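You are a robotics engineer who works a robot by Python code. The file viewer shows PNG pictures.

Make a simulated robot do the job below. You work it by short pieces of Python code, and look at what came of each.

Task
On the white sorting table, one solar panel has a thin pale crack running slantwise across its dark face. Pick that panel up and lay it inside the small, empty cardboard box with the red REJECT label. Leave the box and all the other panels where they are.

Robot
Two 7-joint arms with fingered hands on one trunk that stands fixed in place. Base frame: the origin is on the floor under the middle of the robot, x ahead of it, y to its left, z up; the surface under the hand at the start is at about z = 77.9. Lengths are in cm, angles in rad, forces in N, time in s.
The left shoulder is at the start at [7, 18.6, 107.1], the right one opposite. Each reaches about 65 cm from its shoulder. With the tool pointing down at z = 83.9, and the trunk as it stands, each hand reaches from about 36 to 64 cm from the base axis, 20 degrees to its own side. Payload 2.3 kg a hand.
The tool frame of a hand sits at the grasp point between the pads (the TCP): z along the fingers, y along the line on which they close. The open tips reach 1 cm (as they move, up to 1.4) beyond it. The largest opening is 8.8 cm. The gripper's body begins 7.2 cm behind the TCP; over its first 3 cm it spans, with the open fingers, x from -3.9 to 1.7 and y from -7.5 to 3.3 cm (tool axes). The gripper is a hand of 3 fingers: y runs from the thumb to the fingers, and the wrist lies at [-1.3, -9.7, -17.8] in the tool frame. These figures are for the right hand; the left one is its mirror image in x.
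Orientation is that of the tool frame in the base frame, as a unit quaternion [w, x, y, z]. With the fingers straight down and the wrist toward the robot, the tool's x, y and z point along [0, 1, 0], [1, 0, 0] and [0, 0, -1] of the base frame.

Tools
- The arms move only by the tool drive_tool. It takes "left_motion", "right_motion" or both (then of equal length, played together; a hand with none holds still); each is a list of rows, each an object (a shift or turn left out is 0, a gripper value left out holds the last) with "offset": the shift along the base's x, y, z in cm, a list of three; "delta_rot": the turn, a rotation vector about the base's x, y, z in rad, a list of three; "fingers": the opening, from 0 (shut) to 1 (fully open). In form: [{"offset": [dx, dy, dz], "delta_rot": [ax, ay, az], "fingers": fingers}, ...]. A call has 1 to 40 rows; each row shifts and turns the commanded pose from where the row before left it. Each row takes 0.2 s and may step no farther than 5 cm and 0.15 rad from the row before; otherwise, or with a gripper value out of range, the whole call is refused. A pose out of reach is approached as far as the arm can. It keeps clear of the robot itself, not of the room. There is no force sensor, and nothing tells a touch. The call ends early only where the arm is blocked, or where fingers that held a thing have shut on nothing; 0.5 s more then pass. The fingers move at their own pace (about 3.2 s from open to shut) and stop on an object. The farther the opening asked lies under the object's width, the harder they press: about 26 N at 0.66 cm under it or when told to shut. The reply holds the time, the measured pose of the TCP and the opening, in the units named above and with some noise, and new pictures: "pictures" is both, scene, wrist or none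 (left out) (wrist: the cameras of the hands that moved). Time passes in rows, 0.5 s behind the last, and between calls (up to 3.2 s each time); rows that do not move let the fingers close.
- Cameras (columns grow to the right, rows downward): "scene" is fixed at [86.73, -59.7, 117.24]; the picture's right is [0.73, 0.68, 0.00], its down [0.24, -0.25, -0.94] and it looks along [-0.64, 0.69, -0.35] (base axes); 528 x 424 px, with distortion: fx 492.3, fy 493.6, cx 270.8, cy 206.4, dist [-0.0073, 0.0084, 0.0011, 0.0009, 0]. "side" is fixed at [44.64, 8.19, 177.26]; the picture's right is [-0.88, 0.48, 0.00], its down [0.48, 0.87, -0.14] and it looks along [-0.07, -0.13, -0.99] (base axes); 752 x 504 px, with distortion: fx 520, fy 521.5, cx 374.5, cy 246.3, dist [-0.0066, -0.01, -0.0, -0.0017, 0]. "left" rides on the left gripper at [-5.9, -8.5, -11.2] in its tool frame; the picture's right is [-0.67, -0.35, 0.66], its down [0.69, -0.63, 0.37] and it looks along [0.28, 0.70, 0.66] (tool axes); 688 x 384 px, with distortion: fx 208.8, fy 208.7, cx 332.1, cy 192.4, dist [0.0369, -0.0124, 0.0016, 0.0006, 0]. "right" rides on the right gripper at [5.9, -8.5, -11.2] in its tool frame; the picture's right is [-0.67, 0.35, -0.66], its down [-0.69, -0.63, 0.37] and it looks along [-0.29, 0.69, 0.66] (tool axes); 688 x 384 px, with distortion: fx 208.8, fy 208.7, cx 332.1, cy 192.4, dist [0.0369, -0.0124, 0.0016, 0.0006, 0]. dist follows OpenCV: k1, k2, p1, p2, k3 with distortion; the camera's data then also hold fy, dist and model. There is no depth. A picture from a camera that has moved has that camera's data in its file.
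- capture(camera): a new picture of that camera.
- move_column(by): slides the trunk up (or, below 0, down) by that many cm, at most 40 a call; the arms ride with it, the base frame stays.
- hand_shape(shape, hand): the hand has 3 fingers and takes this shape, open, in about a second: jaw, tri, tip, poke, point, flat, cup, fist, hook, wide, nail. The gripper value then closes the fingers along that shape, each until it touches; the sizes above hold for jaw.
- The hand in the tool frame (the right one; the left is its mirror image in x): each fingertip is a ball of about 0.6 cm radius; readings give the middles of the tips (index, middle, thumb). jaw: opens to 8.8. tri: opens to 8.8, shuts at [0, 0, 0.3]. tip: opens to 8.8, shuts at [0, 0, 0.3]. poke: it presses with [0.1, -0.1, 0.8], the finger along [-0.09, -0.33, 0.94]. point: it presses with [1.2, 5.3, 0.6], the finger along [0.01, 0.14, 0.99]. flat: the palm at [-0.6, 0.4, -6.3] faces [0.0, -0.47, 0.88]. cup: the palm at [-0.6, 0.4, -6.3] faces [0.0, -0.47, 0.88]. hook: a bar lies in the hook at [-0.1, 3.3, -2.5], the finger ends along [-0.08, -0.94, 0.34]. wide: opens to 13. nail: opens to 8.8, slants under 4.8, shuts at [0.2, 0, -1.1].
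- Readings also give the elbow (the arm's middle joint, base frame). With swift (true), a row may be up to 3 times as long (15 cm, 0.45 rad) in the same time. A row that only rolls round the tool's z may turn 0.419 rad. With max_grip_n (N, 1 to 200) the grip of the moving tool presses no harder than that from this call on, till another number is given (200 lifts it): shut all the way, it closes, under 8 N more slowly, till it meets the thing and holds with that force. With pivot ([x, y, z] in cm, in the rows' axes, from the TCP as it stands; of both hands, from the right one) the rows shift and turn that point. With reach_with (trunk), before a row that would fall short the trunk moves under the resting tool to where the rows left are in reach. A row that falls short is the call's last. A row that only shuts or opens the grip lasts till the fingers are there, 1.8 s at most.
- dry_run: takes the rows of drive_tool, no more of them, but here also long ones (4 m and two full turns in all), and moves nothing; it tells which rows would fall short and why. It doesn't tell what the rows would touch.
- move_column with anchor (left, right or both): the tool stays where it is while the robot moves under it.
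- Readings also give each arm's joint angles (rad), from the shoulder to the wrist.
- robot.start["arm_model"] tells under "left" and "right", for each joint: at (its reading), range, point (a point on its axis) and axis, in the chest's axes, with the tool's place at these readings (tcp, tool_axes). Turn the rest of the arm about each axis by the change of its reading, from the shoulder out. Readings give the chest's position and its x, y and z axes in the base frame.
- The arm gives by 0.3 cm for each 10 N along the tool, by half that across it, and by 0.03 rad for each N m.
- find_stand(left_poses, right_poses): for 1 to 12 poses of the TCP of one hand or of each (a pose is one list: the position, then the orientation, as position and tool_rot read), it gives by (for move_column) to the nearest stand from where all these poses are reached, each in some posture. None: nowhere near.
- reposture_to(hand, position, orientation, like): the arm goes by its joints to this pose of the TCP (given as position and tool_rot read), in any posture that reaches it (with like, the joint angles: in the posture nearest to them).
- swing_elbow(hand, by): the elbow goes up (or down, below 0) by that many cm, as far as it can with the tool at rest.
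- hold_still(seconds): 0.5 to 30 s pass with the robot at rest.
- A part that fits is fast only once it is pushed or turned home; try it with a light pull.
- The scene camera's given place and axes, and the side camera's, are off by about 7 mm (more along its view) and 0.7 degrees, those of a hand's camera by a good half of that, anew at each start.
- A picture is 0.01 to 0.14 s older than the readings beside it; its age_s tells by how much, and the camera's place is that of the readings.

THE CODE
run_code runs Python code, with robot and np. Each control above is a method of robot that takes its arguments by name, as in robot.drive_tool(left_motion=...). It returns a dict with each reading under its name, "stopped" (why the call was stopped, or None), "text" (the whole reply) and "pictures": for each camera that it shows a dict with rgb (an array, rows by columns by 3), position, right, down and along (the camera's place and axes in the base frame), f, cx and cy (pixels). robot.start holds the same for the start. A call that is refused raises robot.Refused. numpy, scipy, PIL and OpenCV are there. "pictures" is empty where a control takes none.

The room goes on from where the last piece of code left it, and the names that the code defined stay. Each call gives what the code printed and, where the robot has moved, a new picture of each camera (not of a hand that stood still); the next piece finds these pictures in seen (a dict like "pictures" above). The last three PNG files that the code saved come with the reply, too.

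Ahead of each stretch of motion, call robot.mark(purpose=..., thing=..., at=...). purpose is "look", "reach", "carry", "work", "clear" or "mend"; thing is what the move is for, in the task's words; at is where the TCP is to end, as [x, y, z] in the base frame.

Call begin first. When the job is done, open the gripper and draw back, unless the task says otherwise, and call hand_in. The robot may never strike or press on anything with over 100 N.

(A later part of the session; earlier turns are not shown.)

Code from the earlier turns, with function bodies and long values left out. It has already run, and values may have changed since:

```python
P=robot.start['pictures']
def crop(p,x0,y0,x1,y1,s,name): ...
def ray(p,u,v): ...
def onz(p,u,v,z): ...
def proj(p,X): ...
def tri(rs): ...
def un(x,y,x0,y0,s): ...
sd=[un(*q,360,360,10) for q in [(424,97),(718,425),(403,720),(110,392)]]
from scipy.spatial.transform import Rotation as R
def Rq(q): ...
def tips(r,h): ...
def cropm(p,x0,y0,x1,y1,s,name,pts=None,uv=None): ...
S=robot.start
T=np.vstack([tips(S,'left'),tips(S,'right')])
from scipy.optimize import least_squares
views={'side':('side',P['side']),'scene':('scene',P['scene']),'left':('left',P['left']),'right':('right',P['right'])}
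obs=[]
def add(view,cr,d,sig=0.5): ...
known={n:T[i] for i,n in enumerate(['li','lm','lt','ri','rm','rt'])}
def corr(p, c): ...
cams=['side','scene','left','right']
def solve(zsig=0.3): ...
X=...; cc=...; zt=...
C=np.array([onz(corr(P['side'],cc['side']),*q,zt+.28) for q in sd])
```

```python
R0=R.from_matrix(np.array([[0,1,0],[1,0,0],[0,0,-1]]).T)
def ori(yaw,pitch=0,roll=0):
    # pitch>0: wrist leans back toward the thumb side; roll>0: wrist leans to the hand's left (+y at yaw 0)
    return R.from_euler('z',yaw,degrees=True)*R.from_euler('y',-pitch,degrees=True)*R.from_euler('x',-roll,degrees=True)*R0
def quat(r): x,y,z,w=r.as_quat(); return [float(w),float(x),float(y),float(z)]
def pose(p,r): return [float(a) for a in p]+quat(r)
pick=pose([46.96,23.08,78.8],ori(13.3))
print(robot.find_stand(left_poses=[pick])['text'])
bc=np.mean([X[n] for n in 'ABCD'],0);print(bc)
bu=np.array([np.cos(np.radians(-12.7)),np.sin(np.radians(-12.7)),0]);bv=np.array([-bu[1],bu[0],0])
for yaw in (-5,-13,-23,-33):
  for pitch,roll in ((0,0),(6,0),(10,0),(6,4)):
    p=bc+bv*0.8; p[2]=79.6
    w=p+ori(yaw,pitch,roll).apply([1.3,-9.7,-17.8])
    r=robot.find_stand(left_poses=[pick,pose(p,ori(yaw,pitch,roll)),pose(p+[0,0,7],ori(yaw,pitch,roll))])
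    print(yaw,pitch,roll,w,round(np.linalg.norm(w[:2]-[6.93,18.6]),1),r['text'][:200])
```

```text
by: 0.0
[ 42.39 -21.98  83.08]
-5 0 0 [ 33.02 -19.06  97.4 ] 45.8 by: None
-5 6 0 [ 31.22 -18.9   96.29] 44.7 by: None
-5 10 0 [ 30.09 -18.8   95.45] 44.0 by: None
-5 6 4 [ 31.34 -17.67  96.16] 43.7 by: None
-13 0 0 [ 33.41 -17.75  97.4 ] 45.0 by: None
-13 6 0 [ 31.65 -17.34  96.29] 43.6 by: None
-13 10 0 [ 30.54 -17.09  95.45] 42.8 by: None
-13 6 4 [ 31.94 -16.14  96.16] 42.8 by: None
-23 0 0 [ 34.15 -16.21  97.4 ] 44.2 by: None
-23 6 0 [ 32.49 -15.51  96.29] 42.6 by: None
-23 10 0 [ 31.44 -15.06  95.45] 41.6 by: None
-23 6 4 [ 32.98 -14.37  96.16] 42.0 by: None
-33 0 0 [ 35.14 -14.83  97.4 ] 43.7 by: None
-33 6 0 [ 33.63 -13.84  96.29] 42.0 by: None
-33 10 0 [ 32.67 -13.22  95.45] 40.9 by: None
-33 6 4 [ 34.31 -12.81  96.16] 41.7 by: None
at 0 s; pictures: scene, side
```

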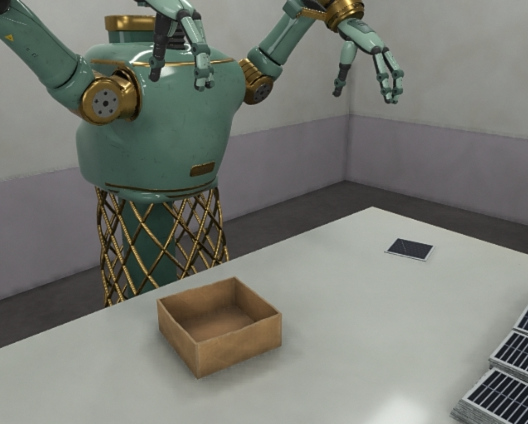

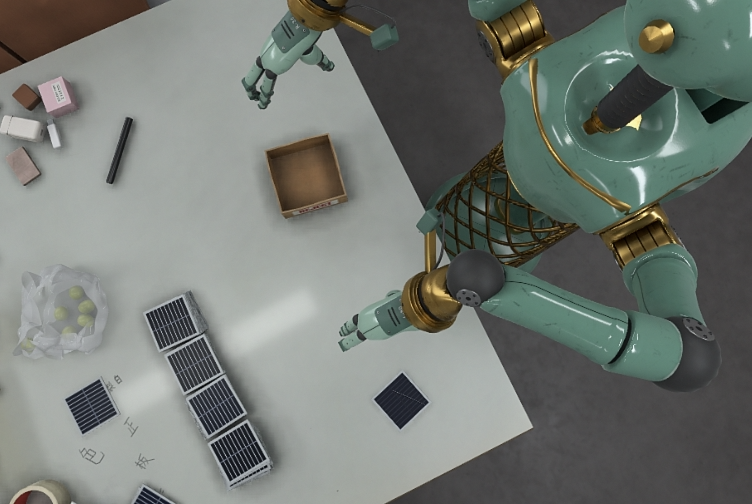

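```python
AM=robot.start['arm_model']
def fk(h,q,chest=np.array([0.35,-0.12,107.23])):
    m=AM[h];Rm=np.eye(3);t=np.zeros(3);pts=[]
    for i in range(7):
        p=np.array(m['point'][i]);a=np.array(m['axis'][i]);a=a/np.linalg.norm(a)
        pts.append(Rm@p+t)
        Ri=R.from_rotvec(a*(q[i]-m['at'][i])).as_matrix()
        t=Rm@(p-Ri@p)+t;Rm=Rm@Ri
    A=np.array(S['chest axes']).T
    return A@(Rm@np.array(m['tcp'])+t)+chest,R.from_matrix(A@Rm@np.array(m['tool_axes']).T),np.array(pts)@A.T+chest
print(fk('left',S['left_joint angles'])[0])
import time
t0=time.time()
for yaw,pitch,roll in [(-58,0,0),(-58,10,0),(-58,20,0),(-58,30,0),(-58,40,0),(-80,10,0),(-80,20,0),(-80,30,0),(-103,10,-10),(-103,20,-10),(-103,30,-10),(-103,10,-25),(-103,0,-30),(-103,20,-25),(-103,10,-40),(-13,0,30),(-13,0,40),(-13,10,30)]:
    p=bc+bv*0.5; p[2]=80
    w=p+ori(yaw,pitch,roll).apply([1.3,-9.7,-17.8])
    r=robot.find_stand(left_poses=[pose(p,ori(yaw,pitch,roll))])
    print(yaw,pitch,roll,w,r['text'][:200])
for y in (-5,-10,-15):
  for yaw in (-30,-60):
    p=np.array([40,y,78.8]); w=p+ori(yaw).apply([1.3,-9.7,-17.8])
    print(y,yaw,w,robot.find_stand(left_poses=[pose(p,ori(yaw))])['text'])
print(time.time()-t0)
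```

```text
[ 43.18   8.   108.64]
-58 0 0 [ 38.47 -12.58  97.8 ] by: None
-58 10 0 [ 36.91 -10.08  95.85] by: -10.0
-58 20 0 [35.55 -7.91 93.41] by: -10.0
-58 30 0 [34.44 -6.13 90.57] by: -20.0
-58 40 0 [33.61 -4.8  87.4 ] by: -20.0
-80 10 0 [41.59 -8.81 95.85] by: None
-80 20 0 [41.15 -6.29 93.41] by: None
-80 30 0 [40.78 -4.23 90.57] by: -20.0
-103 10 -10 [43.58 -8.77 95.8 ] by: None
-103 20 -10 [44.16 -6.29 93.37] by: None
-103 30 -10 [44.63 -4.25 90.53] by: None
-103 10 -25 [39.12 -7.93 94.74] by: -10.0
-103 0 -30 [ 37.11 -10.29  96.07] by: -10.0
-103 20 -25 [39.66 -5.62 92.36] by: -10.0
-103 10 -40 [35.04 -7.39 92.57] by: -10.0
-13 0 30 [35.31 -9.54 94.77] by: -20.0
-13 0 40 [35.85 -7.19 92.8 ] by: -10.0
-13 10 30 [32.95 -9.   92.86] by: 0.0
-5 -30 [32.25  0.98 96.6 ] by: 0.0
-5 -60 [36.28  4.05 96.6 ] by: 0.0
-10 -30 [32.25 -4.02 96.6 ] by: 0.0
-10 -60 [36.28 -0.95 96.6 ] by: -10.0
-15 -30 [32.25 -9.02 96.6 ] by: 0.0
-15 -60 [36.28 -5.95 96.6 ] by: -10.0
2.610978603363037
at 0 s; pictures: scene, side
```

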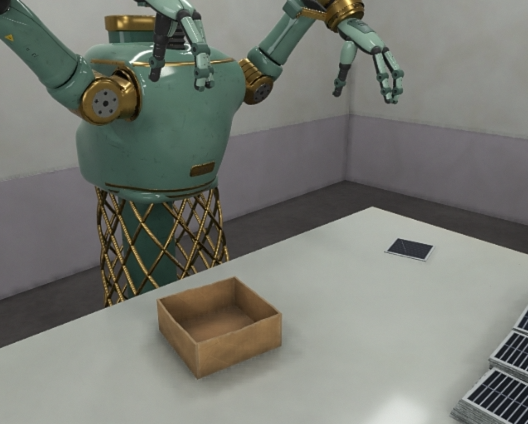

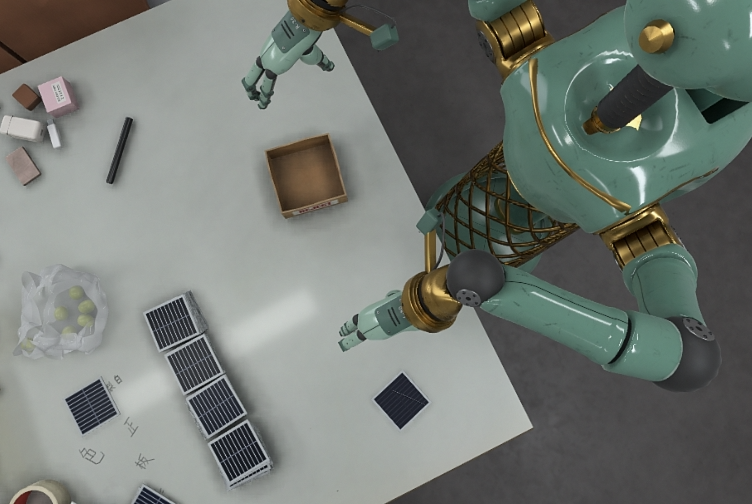

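```python
def rows_long(p0,r0,wps):
    out=[]
    for p,r in wps:
        out.append(dict(offset=[float(a) for a in np.array(p)-p0],delta_rot=[float(a) for a in (r*r0.inv()).as_rotvec()]));p0=np.array(p,float);r0=r
    return out
pL=np.array(S['left_position']);rL=Rq(S['left_tool_rot'])
for dz in (10,12):
 for yaw,pitch,roll in [(-70,11,-6),(-72,13,-8),(-74,15,-9)]:
    up=np.array([0,0,dz])
    rp=ori(yaw,pitch,roll)
    W=[([46.96,23.08,84],ori(13.3,0,-4)),([46.96,23.08,78.8],ori(13.3,0,-4)),([46.96,23.08,84],ori(13.3,0,-4)),([46,0,87],ori(-35,5,-5)),([42.4,-22,86],rp),([42.4,-22,83],rp),([42.4,-22,80],rp)]
    rows=rows_long(pL,rL,[(np.array(p)+up,r) for p,r in W])
    rr=[dict(offset=[-3,-16,3])]+[{} for _ in rows[1:]]
    d=robot.dry_run(left_motion=rows,right_motion=rr)
    print(dz,yaw,pitch,roll,d['text'])
print(d.keys())
```

```text
10 -70 11 -6 left hand would fall short: row 5, 6, 7 (row 5: joint 7 at its end (1 is at the shoulder); short by 1.7 cm and 0.052 rad; another posture of the arm reaches the last pose; with reach_with the robot looks for a place from which the rows are in reach)
left fingertips at the last pose, as now bent (base frame): [[43.5, -26.5, 90.7], [44.9, -26.1, 90.8], [40.6, -17.2, 88.9]]
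right fingertips at the last pose, as now bent (base frame): [[40.6, -39.1, 115.4], [40.7, -40.5, 115.3], [30.7, -39.6, 115.5]]
10 -72 13 -8 left hand would fall short: row 5, 6, 7 (row 5: joint 7 at its end (1 is at the shoulder); short by 1.4 cm and 0.035 rad; another posture of the arm reaches the last pose; with reach_with the robot looks for a place from which the rows are in reach)
left fingertips at the last pose, as now bent (base frame): [[43.3, -26.5, 90.8], [44.7, -26.2, 91.0], [40.8, -17.2, 88.8]]
right fingertips at the last pose, as now bent (base frame): [[40.6, -39.1, 115.4], [40.7, -40.5, 115.3], [30.7, -39.6, 115.5]]
10 -74 15 -9 left hand would fall short: row 5, 6, 7 (row 5: joint 7 at its end (1 is at the shoulder); short by 1.5 cm and 0.052 rad; another posture of the arm reaches the last pose; with reach_with the robot looks for a place from which the rows are in reach)
left fingertips at the last pose, as now bent (base frame): [[43.2, -26.5, 91.0], [44.5, -26.2, 91.1], [41.0, -17.2, 88.6]]
right fingertips at the last pose, as now bent (base frame): [[40.6, -39.1, 115.4], [40.7, -40.5, 115.3], [30.7, -39.6, 115.5]]
12 -70 11 -6 left hand would fall short: row 5, 6, 7 (row 5: joint 7 at its end (1 is at the shoulder); short by 2.3 cm and 0.07 rad; another posture of the arm reaches the last pose; with reach_with the robot looks for a place from which the rows are in reach)
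left fingertips at the last pose, as now bent (base frame): [[43.5, -26.5, 92.7], [44.9, -26.1, 92.8], [40.6, -17.2, 90.9]]
right fingertips at the last pose, as now bent (base frame): [[40.6, -39.1, 115.4], [40.7, -40.5, 115.3], [30.7, -39.6, 115.5]]
12 -72 13 -8 left hand would fall short: row 5, 6, 7 (row 5: joint 7 at its end (1 is at the shoulder); short by 2.1 cm and 0.07 rad; another posture of the arm reaches the last pose; with reach_with the robot looks for a place from which the rows are in reach)
left fingertips at the last pose, as now bent (base frame): [[43.3, -26.5, 92.8], [44.7, -26.2, 93.0], [40.8, -17.2, 90.8]]
right fingertips at the last pose, as now bent (base frame): [[40.6, -39.1, 115.4], [40.7, -40.5, 115.3], [30.7, -39.6, 115.5]]
12 -74 15 -9 left hand would fall short: row 5, 6, 7 (row 5: joint 7 at its end (1 is at the shoulder); short by 2.1 cm and 0.07 rad; another posture of the arm reaches the last pose; with reach_with the robot looks for a place from which the rows are in reach)
left fingertips at the last pose, as now bent (base frame): [[43.2, -26.5, 93.0], [44.5, -26.2, 93.1], [41.0, -17.2, 90.6]]
right fingertips at the last pose, as now bent (base frame): [[40.6, -39.1, 115.4], [40.7, -40.5, 115.3], [30.7, -39.6, 115.5]]
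dict_keys(['stopped', 'text', 'left hand would fall short', 'left fingertips at the last pose, as now bent (base frame)', 'right fingertips at the last pose, as now bent (base frame)', 'pictures'])
at 0 s; pictures: scene, side
```

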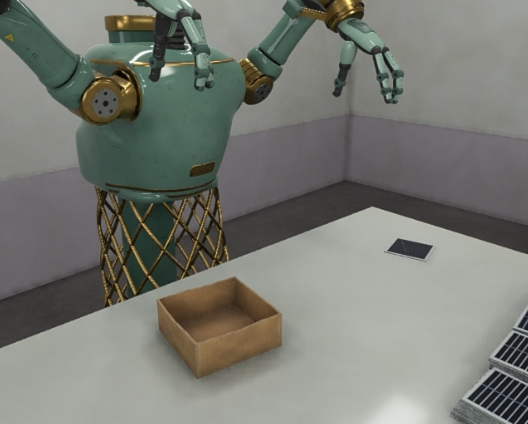

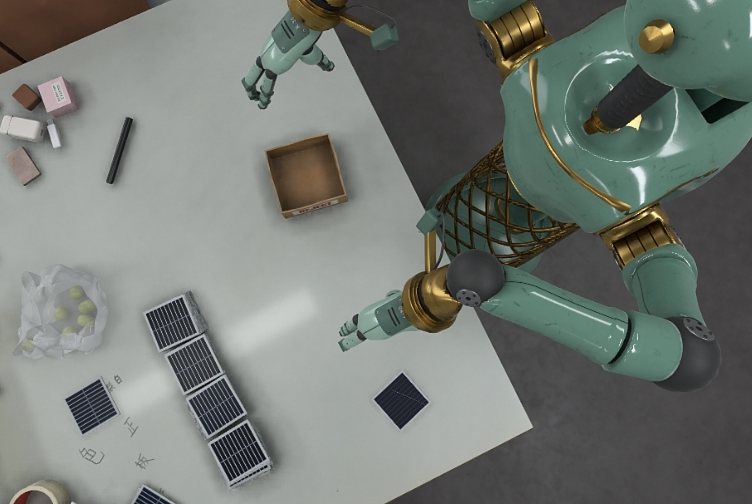

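```python
lo,hi=np.array(AM['left']['range']).T
def ik(p,r,q0,dz=0):
    ch=np.array([0.35,-0.12,107.23-dz])
    def f(q):
        a,b,_=fk('left',q,ch); return np.r_[a-p,20*(b*r.inv()).as_rotvec(),.03*(q-q0)]
    s=least_squares(f,np.clip(q0,lo+.011,hi-.011),bounds=(lo+.01,hi-.01)); return s.x,np.linalg.norm(s.fun[:6])
q0=np.array(S['left_joint angles'])
for dz in (4,7,10):
    for z in (86,80):
        print(dz,z,ik(np.array([42.4,-22,z]),ori(-72,13,-8),np.array([1.6,-.3,1.5,.7,1.6,.6,-2.8]),dz))
for dz in (0,3,5,7):
 for yaw,pitch,roll in [(-45,12,7),(-58,13,0),(-70,12,-6),(-72,14,-8)]:
    up=np.array([0,0,dz])
    rp=ori(yaw,pitch,roll)
    W=[([46.96,23.08,84],ori(13.3,0,-4)),([46.96,23.08,78.8],ori(13.3,0,-4)),([46.96,23.08,84],ori(13.3,0,-4)),([46,0,87],ori(-35,5,-5)),([42.4,-22,87],rp),([42.4,-22,83],rp),([42.4,-22,80],rp)]
    rows=rows_long(pL,rL,[(np.array(p)+up,r) for p,r in W])
    rr=[dict(offset=[-3,-16,3])]+[{} for _ in rows[1:]]
    d=robot.dry_run(left_motion=rows,right_motion=rr)
    print(dz,yaw,pitch,roll,d['text'].split('\n')[0][:150])
```

```text
4 86 (array([ 1.68, -0.31,  1.28,  0.99,  1.57,  0.49, -2.99]), np.float64(0.3799920366657915))
4 80 (array([ 1.55, -0.37,  1.12,  0.89,  1.57,  0.34, -2.99]), np.float64(0.3623033645765556))
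7 86 (array([ 1.73, -0.29,  1.37,  1.01,  1.57,  0.57, -2.99]), np.float64(0.537259212749241))
7 80 (array([ 1.62, -0.33,  1.2 ,  0.95,  1.57,  0.42, -2.99]), np.float64(0.3175944141612778))
10 86 (array([ 1.78, -0.27,  1.44,  1.03,  1.57,  0.65, -2.99]), np.float64(0.7820484041984828))
10 80 (array([ 1.68, -0.31,  1.28,  0.99,  1.57,  0.49, -2.99]), np.float64(0.3799920366657915))
0 -45 12 7 every row is in reach
0 -58 13 0 every row is in reach
0 -70 12 -6 left hand would fall short: row 6, 7 (row 6: joint 7 at its end (1 is at the shoulder); short by 2.6 cm and 0.017 rad; another posture of the arm reac
0 -72 14 -8 left hand would fall short: row 7 (row 7: joint 7 at its end (1 is at the shoulder); short by 2.8 cm and 0.0 rad; another posture of the arm reaches t
3 -45 12 7 every row is in reach
3 -58 13 0 every row is in reach
3 -70 12 -6 left hand would fall short: row 5, 6, 7 (row 5: joint 7 at its end (1 is at the shoulder); short by 0.3 cm and 0.017 rad; another posture of the arm r
3 -72 14 -8 left hand would fall short: row 7 (row 7: joint 7 at its end (1 is at the shoulder); short by 0.9 cm and 0.0 rad; another posture of the arm reaches t
5 -45 12 7 every row is in reach
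5 -58 13 0 every row is in reach
5 -70 12 -6 left hand would fall short: row 5, 6, 7 (row 5: joint 7 at its end (1 is at the shoulder); short by 0.7 cm and 0.017 rad; another posture of the arm r
5 -72 14 -8 every row is in reach
7 -45 12 7 every row is in reach
7 -58 13 0 every row is in reach
7 -70 12 -6 left hand would fall short: row 5, 6, 7 (row 5: joint 7 at its end (1 is at the shoulder); short by 1.0 cm and 0.035 rad; another posture of the arm r
7 -72 14 -8 left hand would fall short: row 5 (row 5: joint 7 at its end (1 is at the shoulder); short by 0.6 cm and 0.017 rad; another posture of the arm reaches
at 0 s; pictures: scene, side
```

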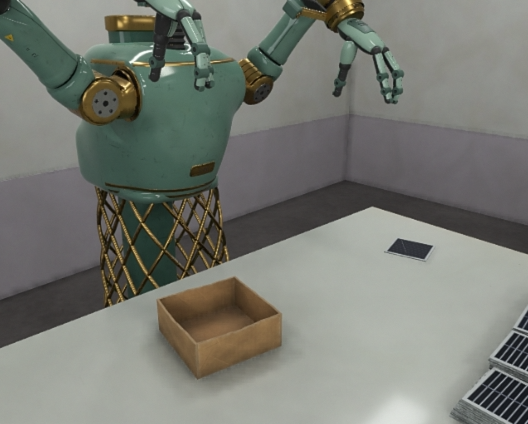

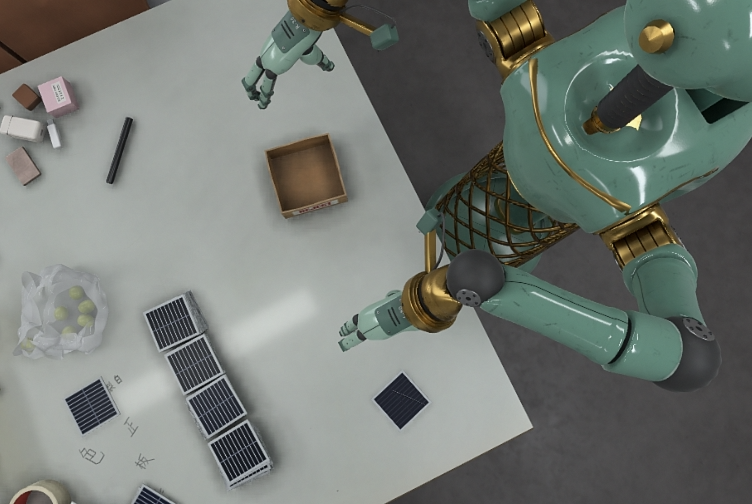

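```python
cs=corr(P['side'],cc['side'])
inner=np.array([onz(cs,*un(*q,255,120,9),83.08) for q in [(105,287),(249,819),(805,663),(654,135)]])
print(inner,inner.mean(0),[round(np.linalg.norm(inner[i]-inner[(i+1)%4]),2) for i in range(4)])
def clear(rp,proll=-3):
    pan=np.array([[sx*3.93,sy*3.93,-.7] for sx in(-1,1) for sy in (-1,1)])
    pt=ori(0,0,proll).inv().apply(pan)
    hand=np.array([[0,-4.7,.2,.65],[.96,4.75,.3,.65],[1.2,5.15,-1.5,.75],[1.5,5.1,-3.9,.8],[-.5,4.7,.2,.65]])
    pts=rp.apply(np.vstack([pt,hand[:,:3]]));rad=np.r_[np.zeros(4),hand[:,3]]
    ext=[((pts@a-rad).min(),(pts@a+rad).max()) for a in (bu,bv)]
    sh=-sum(a*(e[0]+e[1])/2 for a,e in zip((bu,bv),ext))
    return [round((11.8-(e[1]-e[0]))/2,2) for e in ext],sh,pts[:4,2].min(),pts[:4,2].mean()-pts[:4,2].min()
for dz in (0,4):
  for yaw,pitch,roll in [(-13,3,22),(-20,5,20),(-30,7,15),(-35,8,13),(-40,9,10),(-45,10,7),(-50,10,4),(-58,10,0),(-58,12,0),(-62,12,-3),(-66,12,-4),(-66,14,-4),(-70,15,-6)]:
    up=np.array([0,0,dz]);rp=ori(yaw,pitch,roll);m,sh,zmin,drop=clear(rp)
    c=bc+sh;c[2]=78.3-zmin
    W=[([46.96,23.08,84],ori(13.3,0,-3)),([46.96,23.08,78.8],ori(13.3,0,-3)),([46.96,23.08,84],ori(13.3,0,-3)),([45,0,87],ori(-25,5,-3)),(c+[0,0,7],rp),(c+[0,0,3],rp),(c,rp)]
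    rows=rows_long(pL,rL,[(np.array(p)+up,r) for p,r in W])
    rr=[dict(offset=[-3,-16,0])]+[{} for _ in rows[1:]]
    d=robot.dry_run(left_motion=rows,right_motion=rr)
    d2=robot.dry_run(left_motion=rows)
    print(dz,yaw,pitch,roll,np.array(m),c,round(drop,2),d['text'].split('\n')[0][:110],'|',d2['text'].split('\n')[0][:40])
```

```text
[[ 46.86 -28.97  83.08]
 [ 49.43 -17.57  83.08]
 [ 37.96 -14.97  83.08]
 [ 35.35 -26.38  83.08]] [ 42.4  -21.97  83.08] [np.float64(11.68), np.float64(11.76), np.float64(11.71), np.float64(11.8)]
0 -13 3 22 [0.31 2.15] [ 42.17 -21.8   80.8 ] 1.86 every row is in reach | every row is in reach
0 -20 5 20 [0.28 1.83] [ 42.13 -21.63  80.81] 1.87 every row is in reach | every row is in reach
0 -30 7 15 [0.37 1.22] [ 42.02 -21.66  80.65] 1.68 every row is in reach | every row is in reach
0 -35 8 13 [0.36 0.99] [ 42.07 -21.69  80.59] 1.62 every row is in reach | every row is in reach
0 -40 9 10 [0.36 0.78] [ 42.21 -21.74  80.46] 1.49 every row is in reach | every row is in reach
0 -45 10 7 [0.41 0.62] [ 42.35 -21.8   80.33] 1.35 every row is in reach | every row is in reach
0 -50 10 4 [0.39 0.5 ] [ 42.38 -21.83  80.14] 1.15 every row is in reach | every row is in reach
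0 -58 10 0 [0.36 0.41] [ 42.36 -21.86  79.87] 0.88 every row is in reach | every row is in reach
0 -58 12 0 [0.38 0.44] [ 42.35 -21.84  80.  ] 1.02 every row is in reach | every row is in reach
0 -62 12 -3 [0.41 0.42] [ 42.33 -21.85  79.8 ] 0.82 every row is in reach | every row is in reach
0 -66 12 -4 [0.46 0.46] [ 42.32 -21.85  79.87] 0.88 every row is in reach | every row is in reach
0 -66 14 -4 [0.48 0.48] [ 42.31 -21.83  80.  ] 1.02 every row is in reach | every row is in reach
0 -70 15 -6 [0.58 0.54] [ 42.3  -21.82  80.19] 1.22 left hand would fall short: row 7 (row 7: joint 7 at its end (1 is at the shoulder); short by 0.5 cm and 0.0 r | left hand would fall short: row 7 (row 7
4 -13 3 22 [0.31 2.15] [ 42.17 -21.8   80.8 ] 1.86 every row is in reach | every row is in reach
4 -20 5 20 [0.28 1.83] [ 42.13 -21.63  80.81] 1.87 every row is in reach | every row is in reach
4 -30 7 15 [0.37 1.22] [ 42.02 -21.66  80.65] 1.68 every row is in reach | every row is in reach
4 -35 8 13 [0.36 0.99] [ 42.07 -21.69  80.59] 1.62 every row is in reach | every row is in reach
4 -40 9 10 [0.36 0.78] [ 42.21 -21.74  80.46] 1.49 every row is in reach | every row is in reach
4 -45 10 7 [0.41 0.62] [ 42.35 -21.8   80.33] 1.35 every row is in reach | every row is in reach
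4 -50 10 4 [0.39 0.5 ] [ 42.38 -21.83  80.14] 1.15 every row is in reach | every row is in reach
4 -58 10 0 [0.36 0.41] [ 42.36 -21.86  79.87] 0.88 every row is in reach | every row is in reach
4 -58 12 0 [0.38 0.44] [ 42.35 -21.84  80.  ] 1.02 every row is in reach | every row is in reach
4 -62 12 -3 [0.41 0.42] [ 42.33 -21.85  79.8 ] 0.82 every row is in reach | every row is in reach
4 -66 12 -4 [0.46 0.46] [ 42.32 -21.85  79.87] 0.88 every row is in reach | every row is in reach
4 -66 14 -4 [0.48 0.48] [ 42.31 -21.83  80.  ] 1.02 every row is in reach | every row is in reach
4 -70 15 -6 [0.58 0.54] [ 42.3  -21.82  80.19] 1.22 every row is in reach | every row is in reach
at 0 s; pictures: scene, side
```

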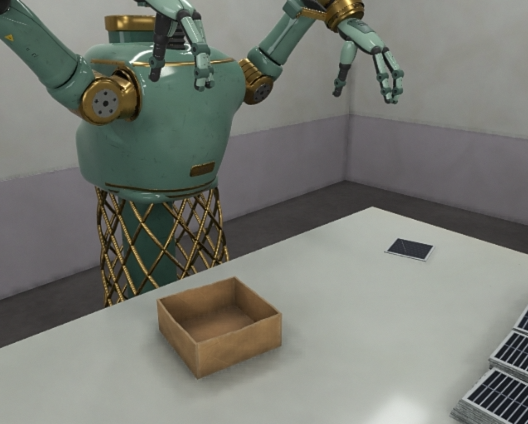

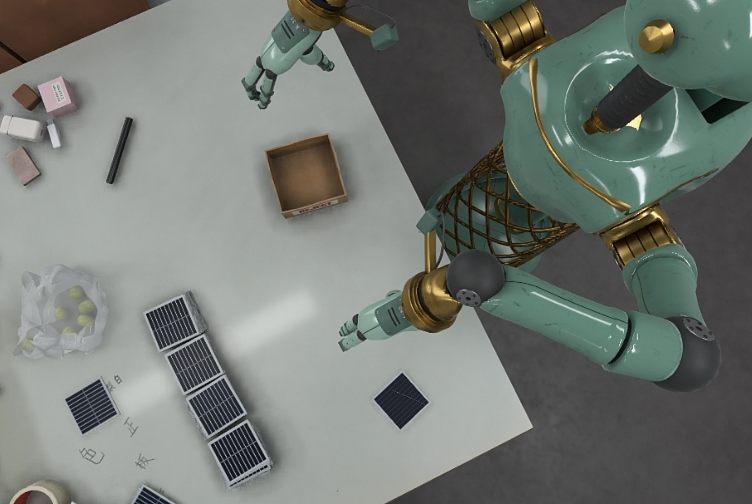

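```python
from scipy.spatial.transform import Slerp
cmd={'p':pL.copy(),'r':rL}
def mkrows(ps,rs,f=None):
    out=[];p0=cmd['p'];r0=cmd['r']
    for i,(p,r) in enumerate(zip(ps,rs)):
        d=dict(offset=[float(a) for a in np.array(p)-p0],delta_rot=[float(a) for a in (r*r0.inv()).as_rotvec()])
        if f is not None: d['fingers']=float(f if np.isscalar(f) else f[i])
        out.append(d);p0=np.array(p,float);r0=r
    return out
def bez(ctrl,r1,n):
    ctrl=np.array([cmd['p']]+[np.array(c,float) for c in ctrl]);t=np.arange(1,n+1)/n;s=t*t*(3-2*t)
    ps=[]
    for u in s:
        c=ctrl
        while len(c)>1:c=c[:-1]*(1-u)+c[1:]*u
        ps.append(c[0])
    sl=Slerp([0,1],R.concatenate([cmd['r'],r1]))
    return ps,[sl(min(u,1)) for u in s]
def go(ps,rs,f=None,**k):
    r=robot.drive_tool(left_motion=mkrows(ps,rs,f),**k)
    cmd['p']=np.array(ps[-1],float);cmd['r']=rs[-1]
    show(r);return r
def show(r):
    print('stopped',r['stopped'],'t',r['clock'],'pos',r['left_position'],'cmd',cmd['p'],'rot err deg',np.degrees((Rq(r['left_tool_rot'])*cmd['r'].inv()).as_rotvec()),'w',r['left_width'])
    print(' tips',r['left_fingertips'],'base',tips(r,'left').round(2).tolist(),'q',r['left_joint angles'],'chest',r.get('chest position'))
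tgt=[46.98,22.96,83.0]
robot.mark(purpose='reach',thing='cracked solar panel',at=[46.98,22.96,78.8])
r1=go(*bez([[46.9,22.5,95],tgt],ori(13.3,0,-3.5),13))
```

```text
stopped None t 3.7 pos [46.97, 23.2, 83.01] cmd [46.98 22.96 83.  ] rot err deg [ 0.12 -0.22 -0.3 ] w 8.74
 tips [[-0.5, 4.94, 0.16], [0.96, 5.01, 0.27], [0.01, -4.96, 0.17]] base [[51.89, 23.83, 82.84], [51.63, 25.28, 82.82], [42.13, 22.1, 82.82]] q [2.068, 0.663, 0.559, 1.817, 0.955, 0.775, -1.443] chest [0.42, -0.06, 107.23]
at 4 s; pictures: scene, left, side
```

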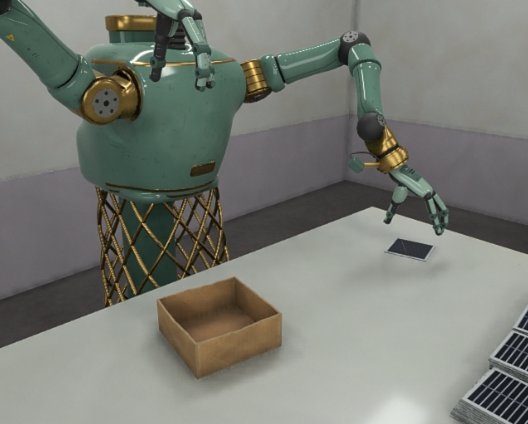

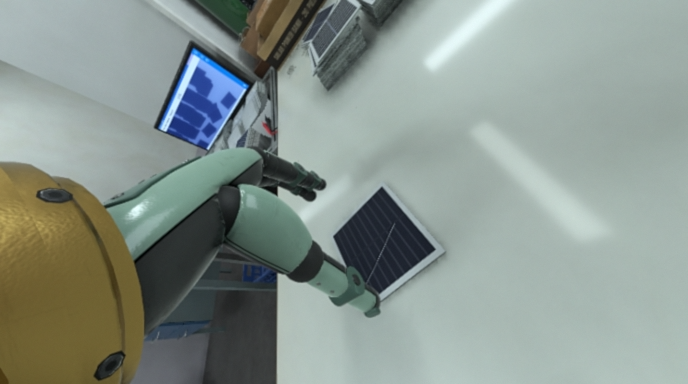

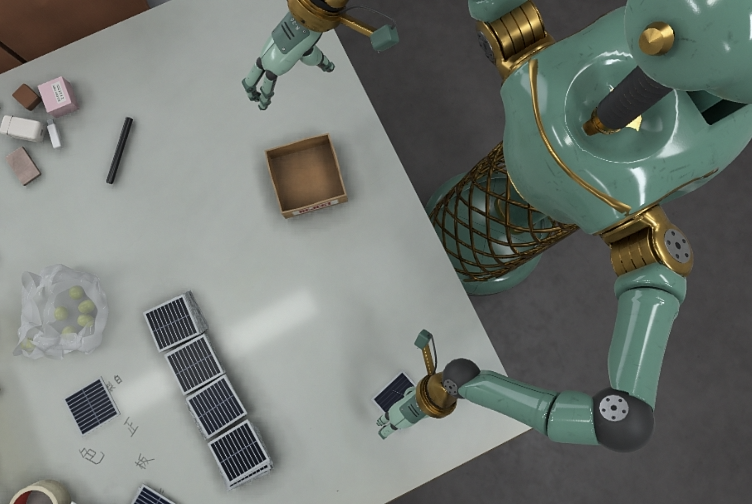

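```python
V1=dict(seen)
print({a:b for a,b in V1['left'].items() if a!='rgb'})
print(np.array(r1['left_position'])+Rq(r1['left_tool_rot']).apply([-5.9,-8.5,-11.2]))
Q=np.array([X['q%d'%i] for i in range(4)]);T1=tips(r1,'left')
cropm(corr(V1['left'],cc['left']),300,165,455,325,7,'a.png',np.vstack([Q,C,T1]))
cropm(corr(V1['scene'],cc['scene']),370,195,460,275,11,'b.png',np.vstack([Q,T1]))
cropm(corr(V1['side'],cc['side']),360,360,450,450,10,'c.png',np.vstack([Q,T1]));
```

```text
{'position': array([40.08, 14.88, 93.8 ]), 'right': array([-0.19, -0.69, -0.7 ]), 'down': array([-0.77,  0.55, -0.33]), 'along': array([ 0.6 ,  0.48, -0.64]), 'f': 208.8, 'cx': 332.1, 'cy': 192.4, 'fy': 208.7, 'dist': array([ 0.04, -0.01,  0.  ,  0.  ,  0.  ]), 'model': 'radial', 'age_s': 0.037}
[40.12 14.86 93.79]
at 4 s; pictures: a.png, b.png, c.png
```

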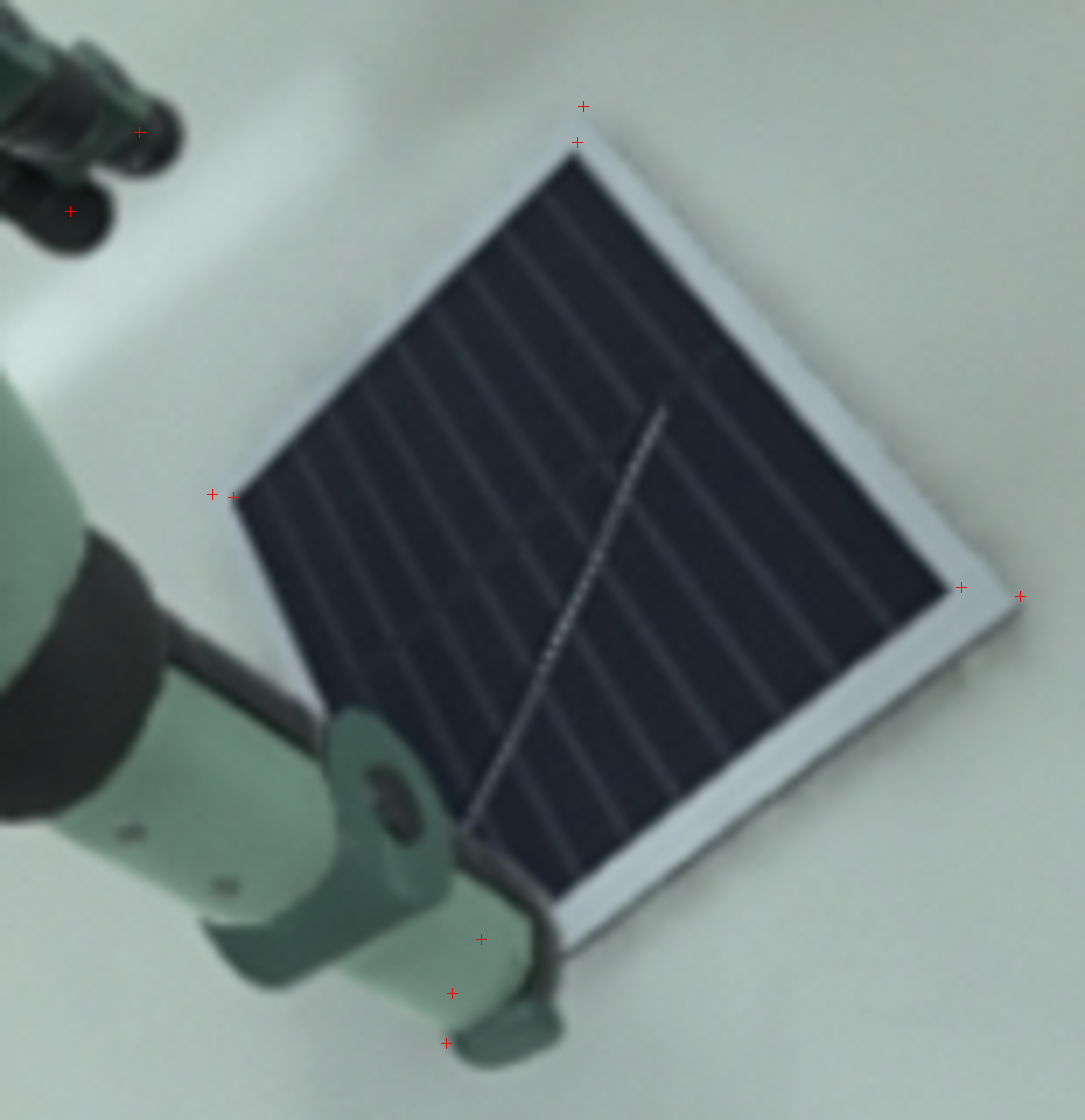

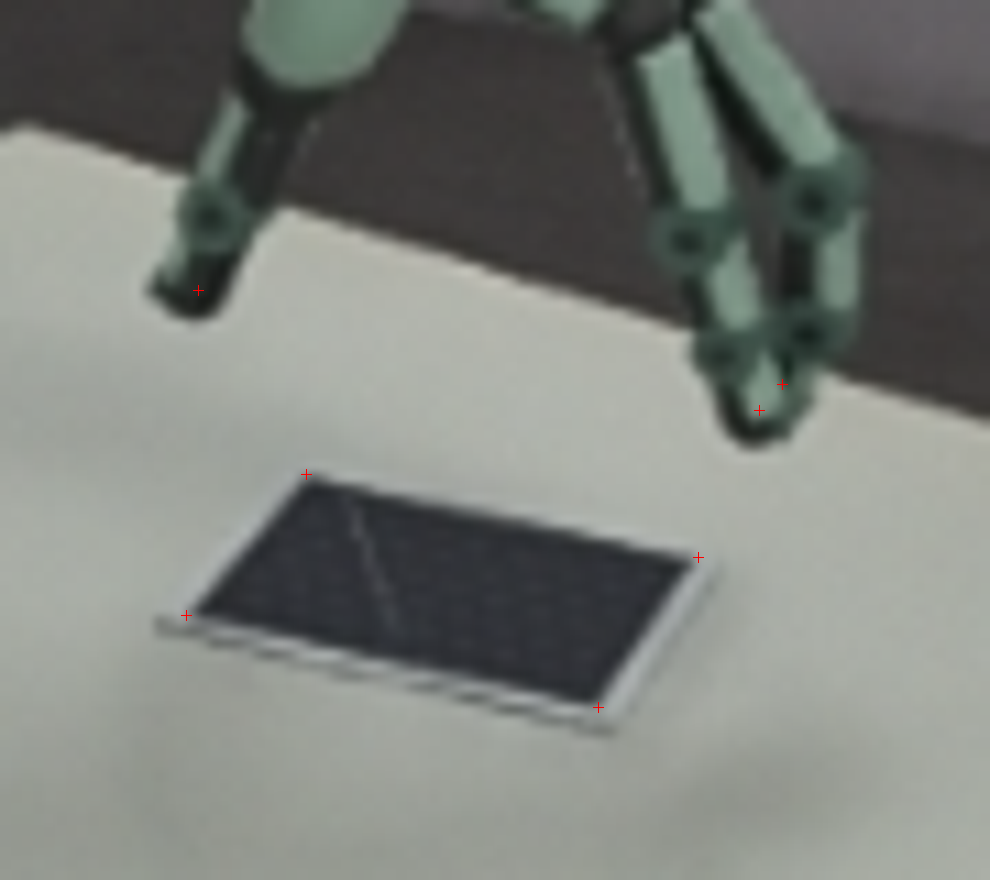

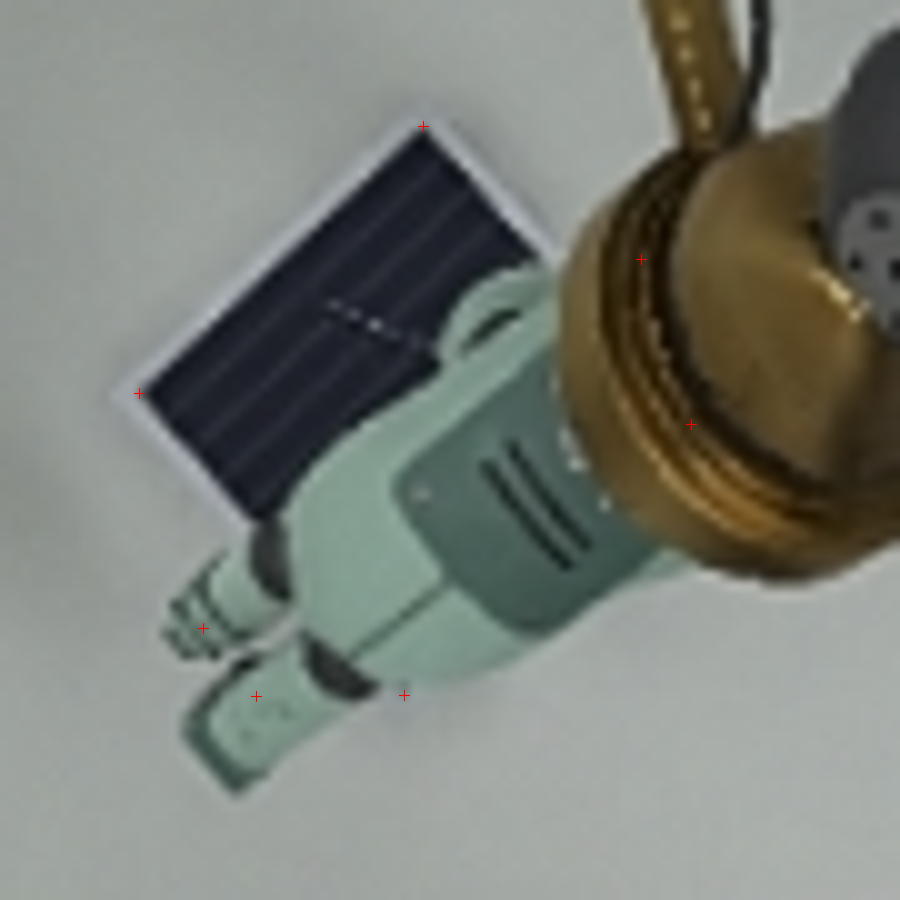

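```python
views['left1']=('left',V1['left']);views['scene1']=('scene',V1['scene'])
known.update(li1=T1[0],lm1=T1[1],lt1=T1[2])
add('left1',(300,165,7),dict(q0=(952,592),q2=(231,499),q3=(575,149)),.6)
add('left1',(300,165,7),dict(li1=(142,135),lm1=(71,213)),1)
add('scene1',(370,195,11),dict(li1=(757,412),lt1=(194,287)),.7)
cc,zt,X=solve(.15)
print(zt,{c:np.r_[v[:3],np.degrees(v[3:])] for c,v in cc.items()})
Q=np.array([X['q%d'%i] for i in range(4)]);print(Q,Q.mean(0))
cl=corr(V1['left'],cc['left'])
O=np.array([onz(cl,*un(*q,300,165,7),zt+.28) for q in [(1022,602),(583,110),(208,494),(565,950)]]);print(O,np.linalg.norm(O[0]-O[1]),np.linalg.norm(O[2]-O[1]),(O[0]+O[2])/2)
for a,b in ((0,1),(1,2),(0,3)): d=O[b]-O[a];print(np.degrees(np.arctan2(d[1],d[0])))
print(np.mean([X[n] for n in 'ABCD'],0))
```

```text
rms 0.4980121496170862 max 1.77681899094749
77.9625283036244 {'side': array([-0.26,  0.  ,  0.45, -0.07,  0.36,  0.04]), 'scene': array([ 0.74, -0.89, -0.41,  0.4 , -0.41, -0.54]), 'left': array([ 0.33,  0.07,  0.09, -0.07, -0.22,  0.02]), 'right': array([-0.02, -0.07,  0.25, -0.5 , -0.02,  0.1 ])}
[[44.35 18.84 78.25]
 [42.65 25.9  78.23]
 [49.61 27.52 78.21]
 [51.26 20.48 78.25]] [46.97 23.19 78.23]
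[[44.03 18.32 78.24]
 [51.69 20.16 78.24]
 [49.89 27.91 78.24]
 [42.65 24.25 78.24]] 7.878265219159197 7.958753308380804 [46.96 23.12 78.24]
13.46283931470644
103.0615951874925
103.04897274064616
[ 42.39 -21.96  83.06]
at 4 s; pictures: none, as the robot has not moved
```

```python
robot.mark(purpose='reach',thing='cracked solar panel',at=[46.99,23.08,78.7])
r2=go(*bez([[47.0,22.88,78.62]],ori(13.4,0,-3.8),7),max_grip_n=5)
cropm(corr(seen['left'],cc['left']),290,115,470,335,5,'a.png',np.vstack([Q,tips(r2,'left')]))
cropm(corr(seen['scene'],cc['scene']),370,205,460,285,11,'b.png',np.vstack([Q,tips(r2,'left')]));
```

```text
stopped None t 5.4 pos [47.0, 23.05, 78.83] cmd [47.   22.88 78.62] rot err deg [-0.1  -0.22  0.17] w 8.74
 tips [[-0.5, 4.94, 0.16], [0.96, 5.01, 0.27], [0.01, -4.96, 0.17]] base [[51.92, 23.73, 78.65], [51.64, 25.17, 78.64], [42.17, 21.91, 78.64]] q [1.904, 0.632, 0.572, 1.745, 0.801, 0.759, -1.307] chest [0.25, -0.04, 107.15]
at 5 s; pictures: scene, left, side, a.png, b.png
```

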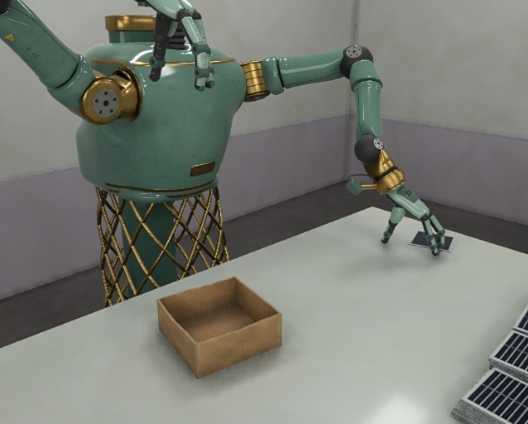

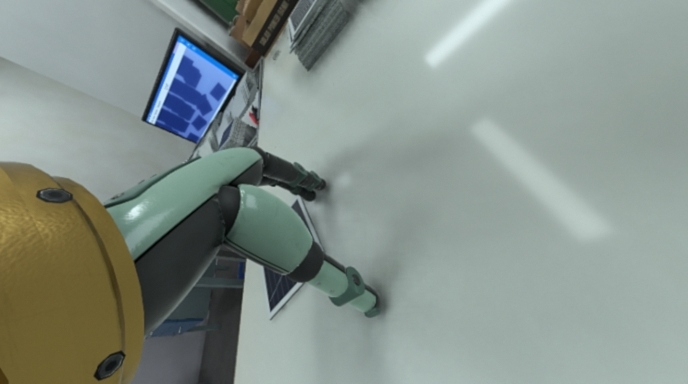

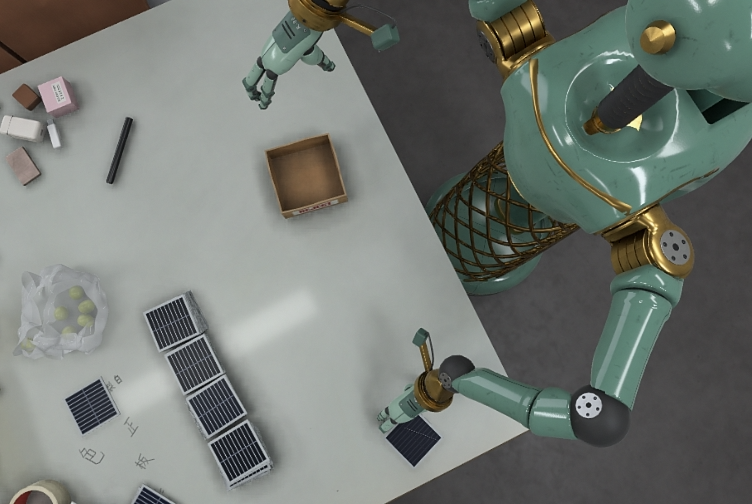

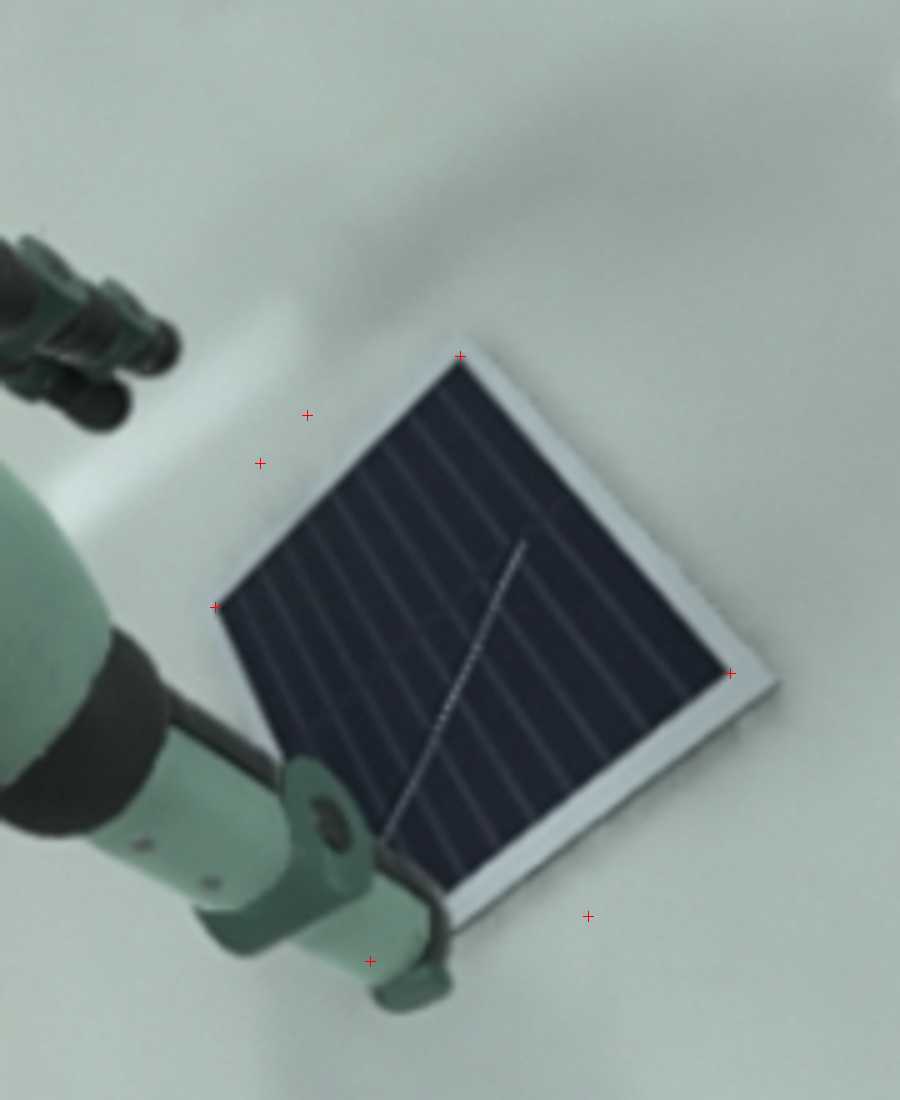

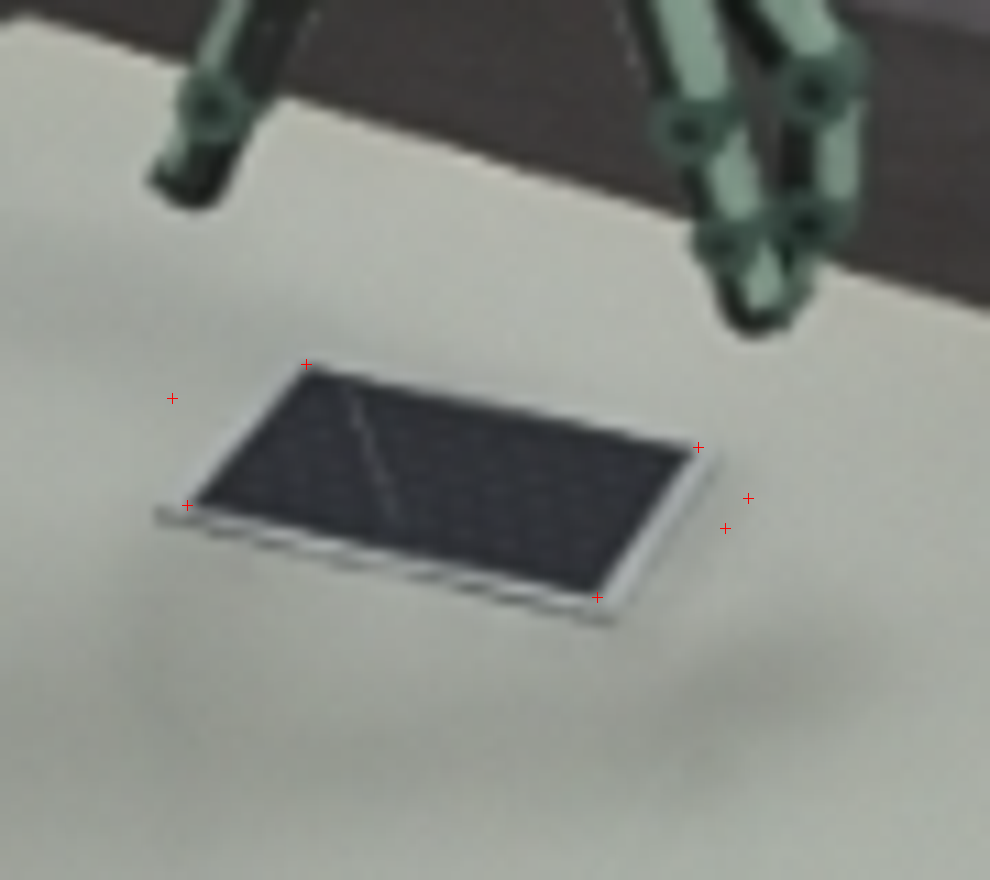

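```python
V2=dict(seen);T2=tips(r2,'left')
print(r2['text'])
cropm(corr(V2['left'],cc['left']),240,155,420,335,6,'a.png',np.vstack([Q,T2]))
cropm(corr(V2['scene'],cc['scene']),370,205,470,275,11,'b.png',np.vstack([Q,T2]))
cropm(corr(V2['side'],cc['side']),360,370,460,480,9,'c.png',np.vstack([Q,T2]));
```

```text
clock: 5.4
left_position: [47.0, 23.05, 78.83]
left_tool_rot: [-0.024, 0.618, 0.785, 0.021]
left_width: 8.74
left_shape: jaw
left_fingertips: [[-0.5, 4.94, 0.16], [0.96, 5.01, 0.27], [0.01, -4.96, 0.17]]
left_joint angles: [1.904, 0.632, 0.572, 1.745, 0.801, 0.759, -1.307]
left_elbow: [25.77, 31.13, 111.86]
right_position: [38.81, -23.62, 112.61]
right_tool_rot: [-0.002, 0.707, 0.707, 0.001]
right_width: 8.76
right_shape: jaw
right_fingertips: [[0.46, 4.89, 0.14], [-0.9, 4.91, 0.31], [0.07, -5.01, 0.07]]
right_joint angles: [2.974, 0.848, 0.737, 1.703, -1.115, -1.314, 0.593]
right_elbow: [11.21, -34.55, 122.96]
left joints allow a turn about the tool's z of: [1.745, -1.571]
trunk travel left (down, up): [-62.9, 21.1]
chest position: [0.25, -0.04, 107.15]
chest axes: [[1.0, 0.0, -0.0035], [0.0, 1.0, 0.0006], [0.0035, -0.0006, 1.0]]
at 5 s; pictures: a.png, b.png, c.png
```

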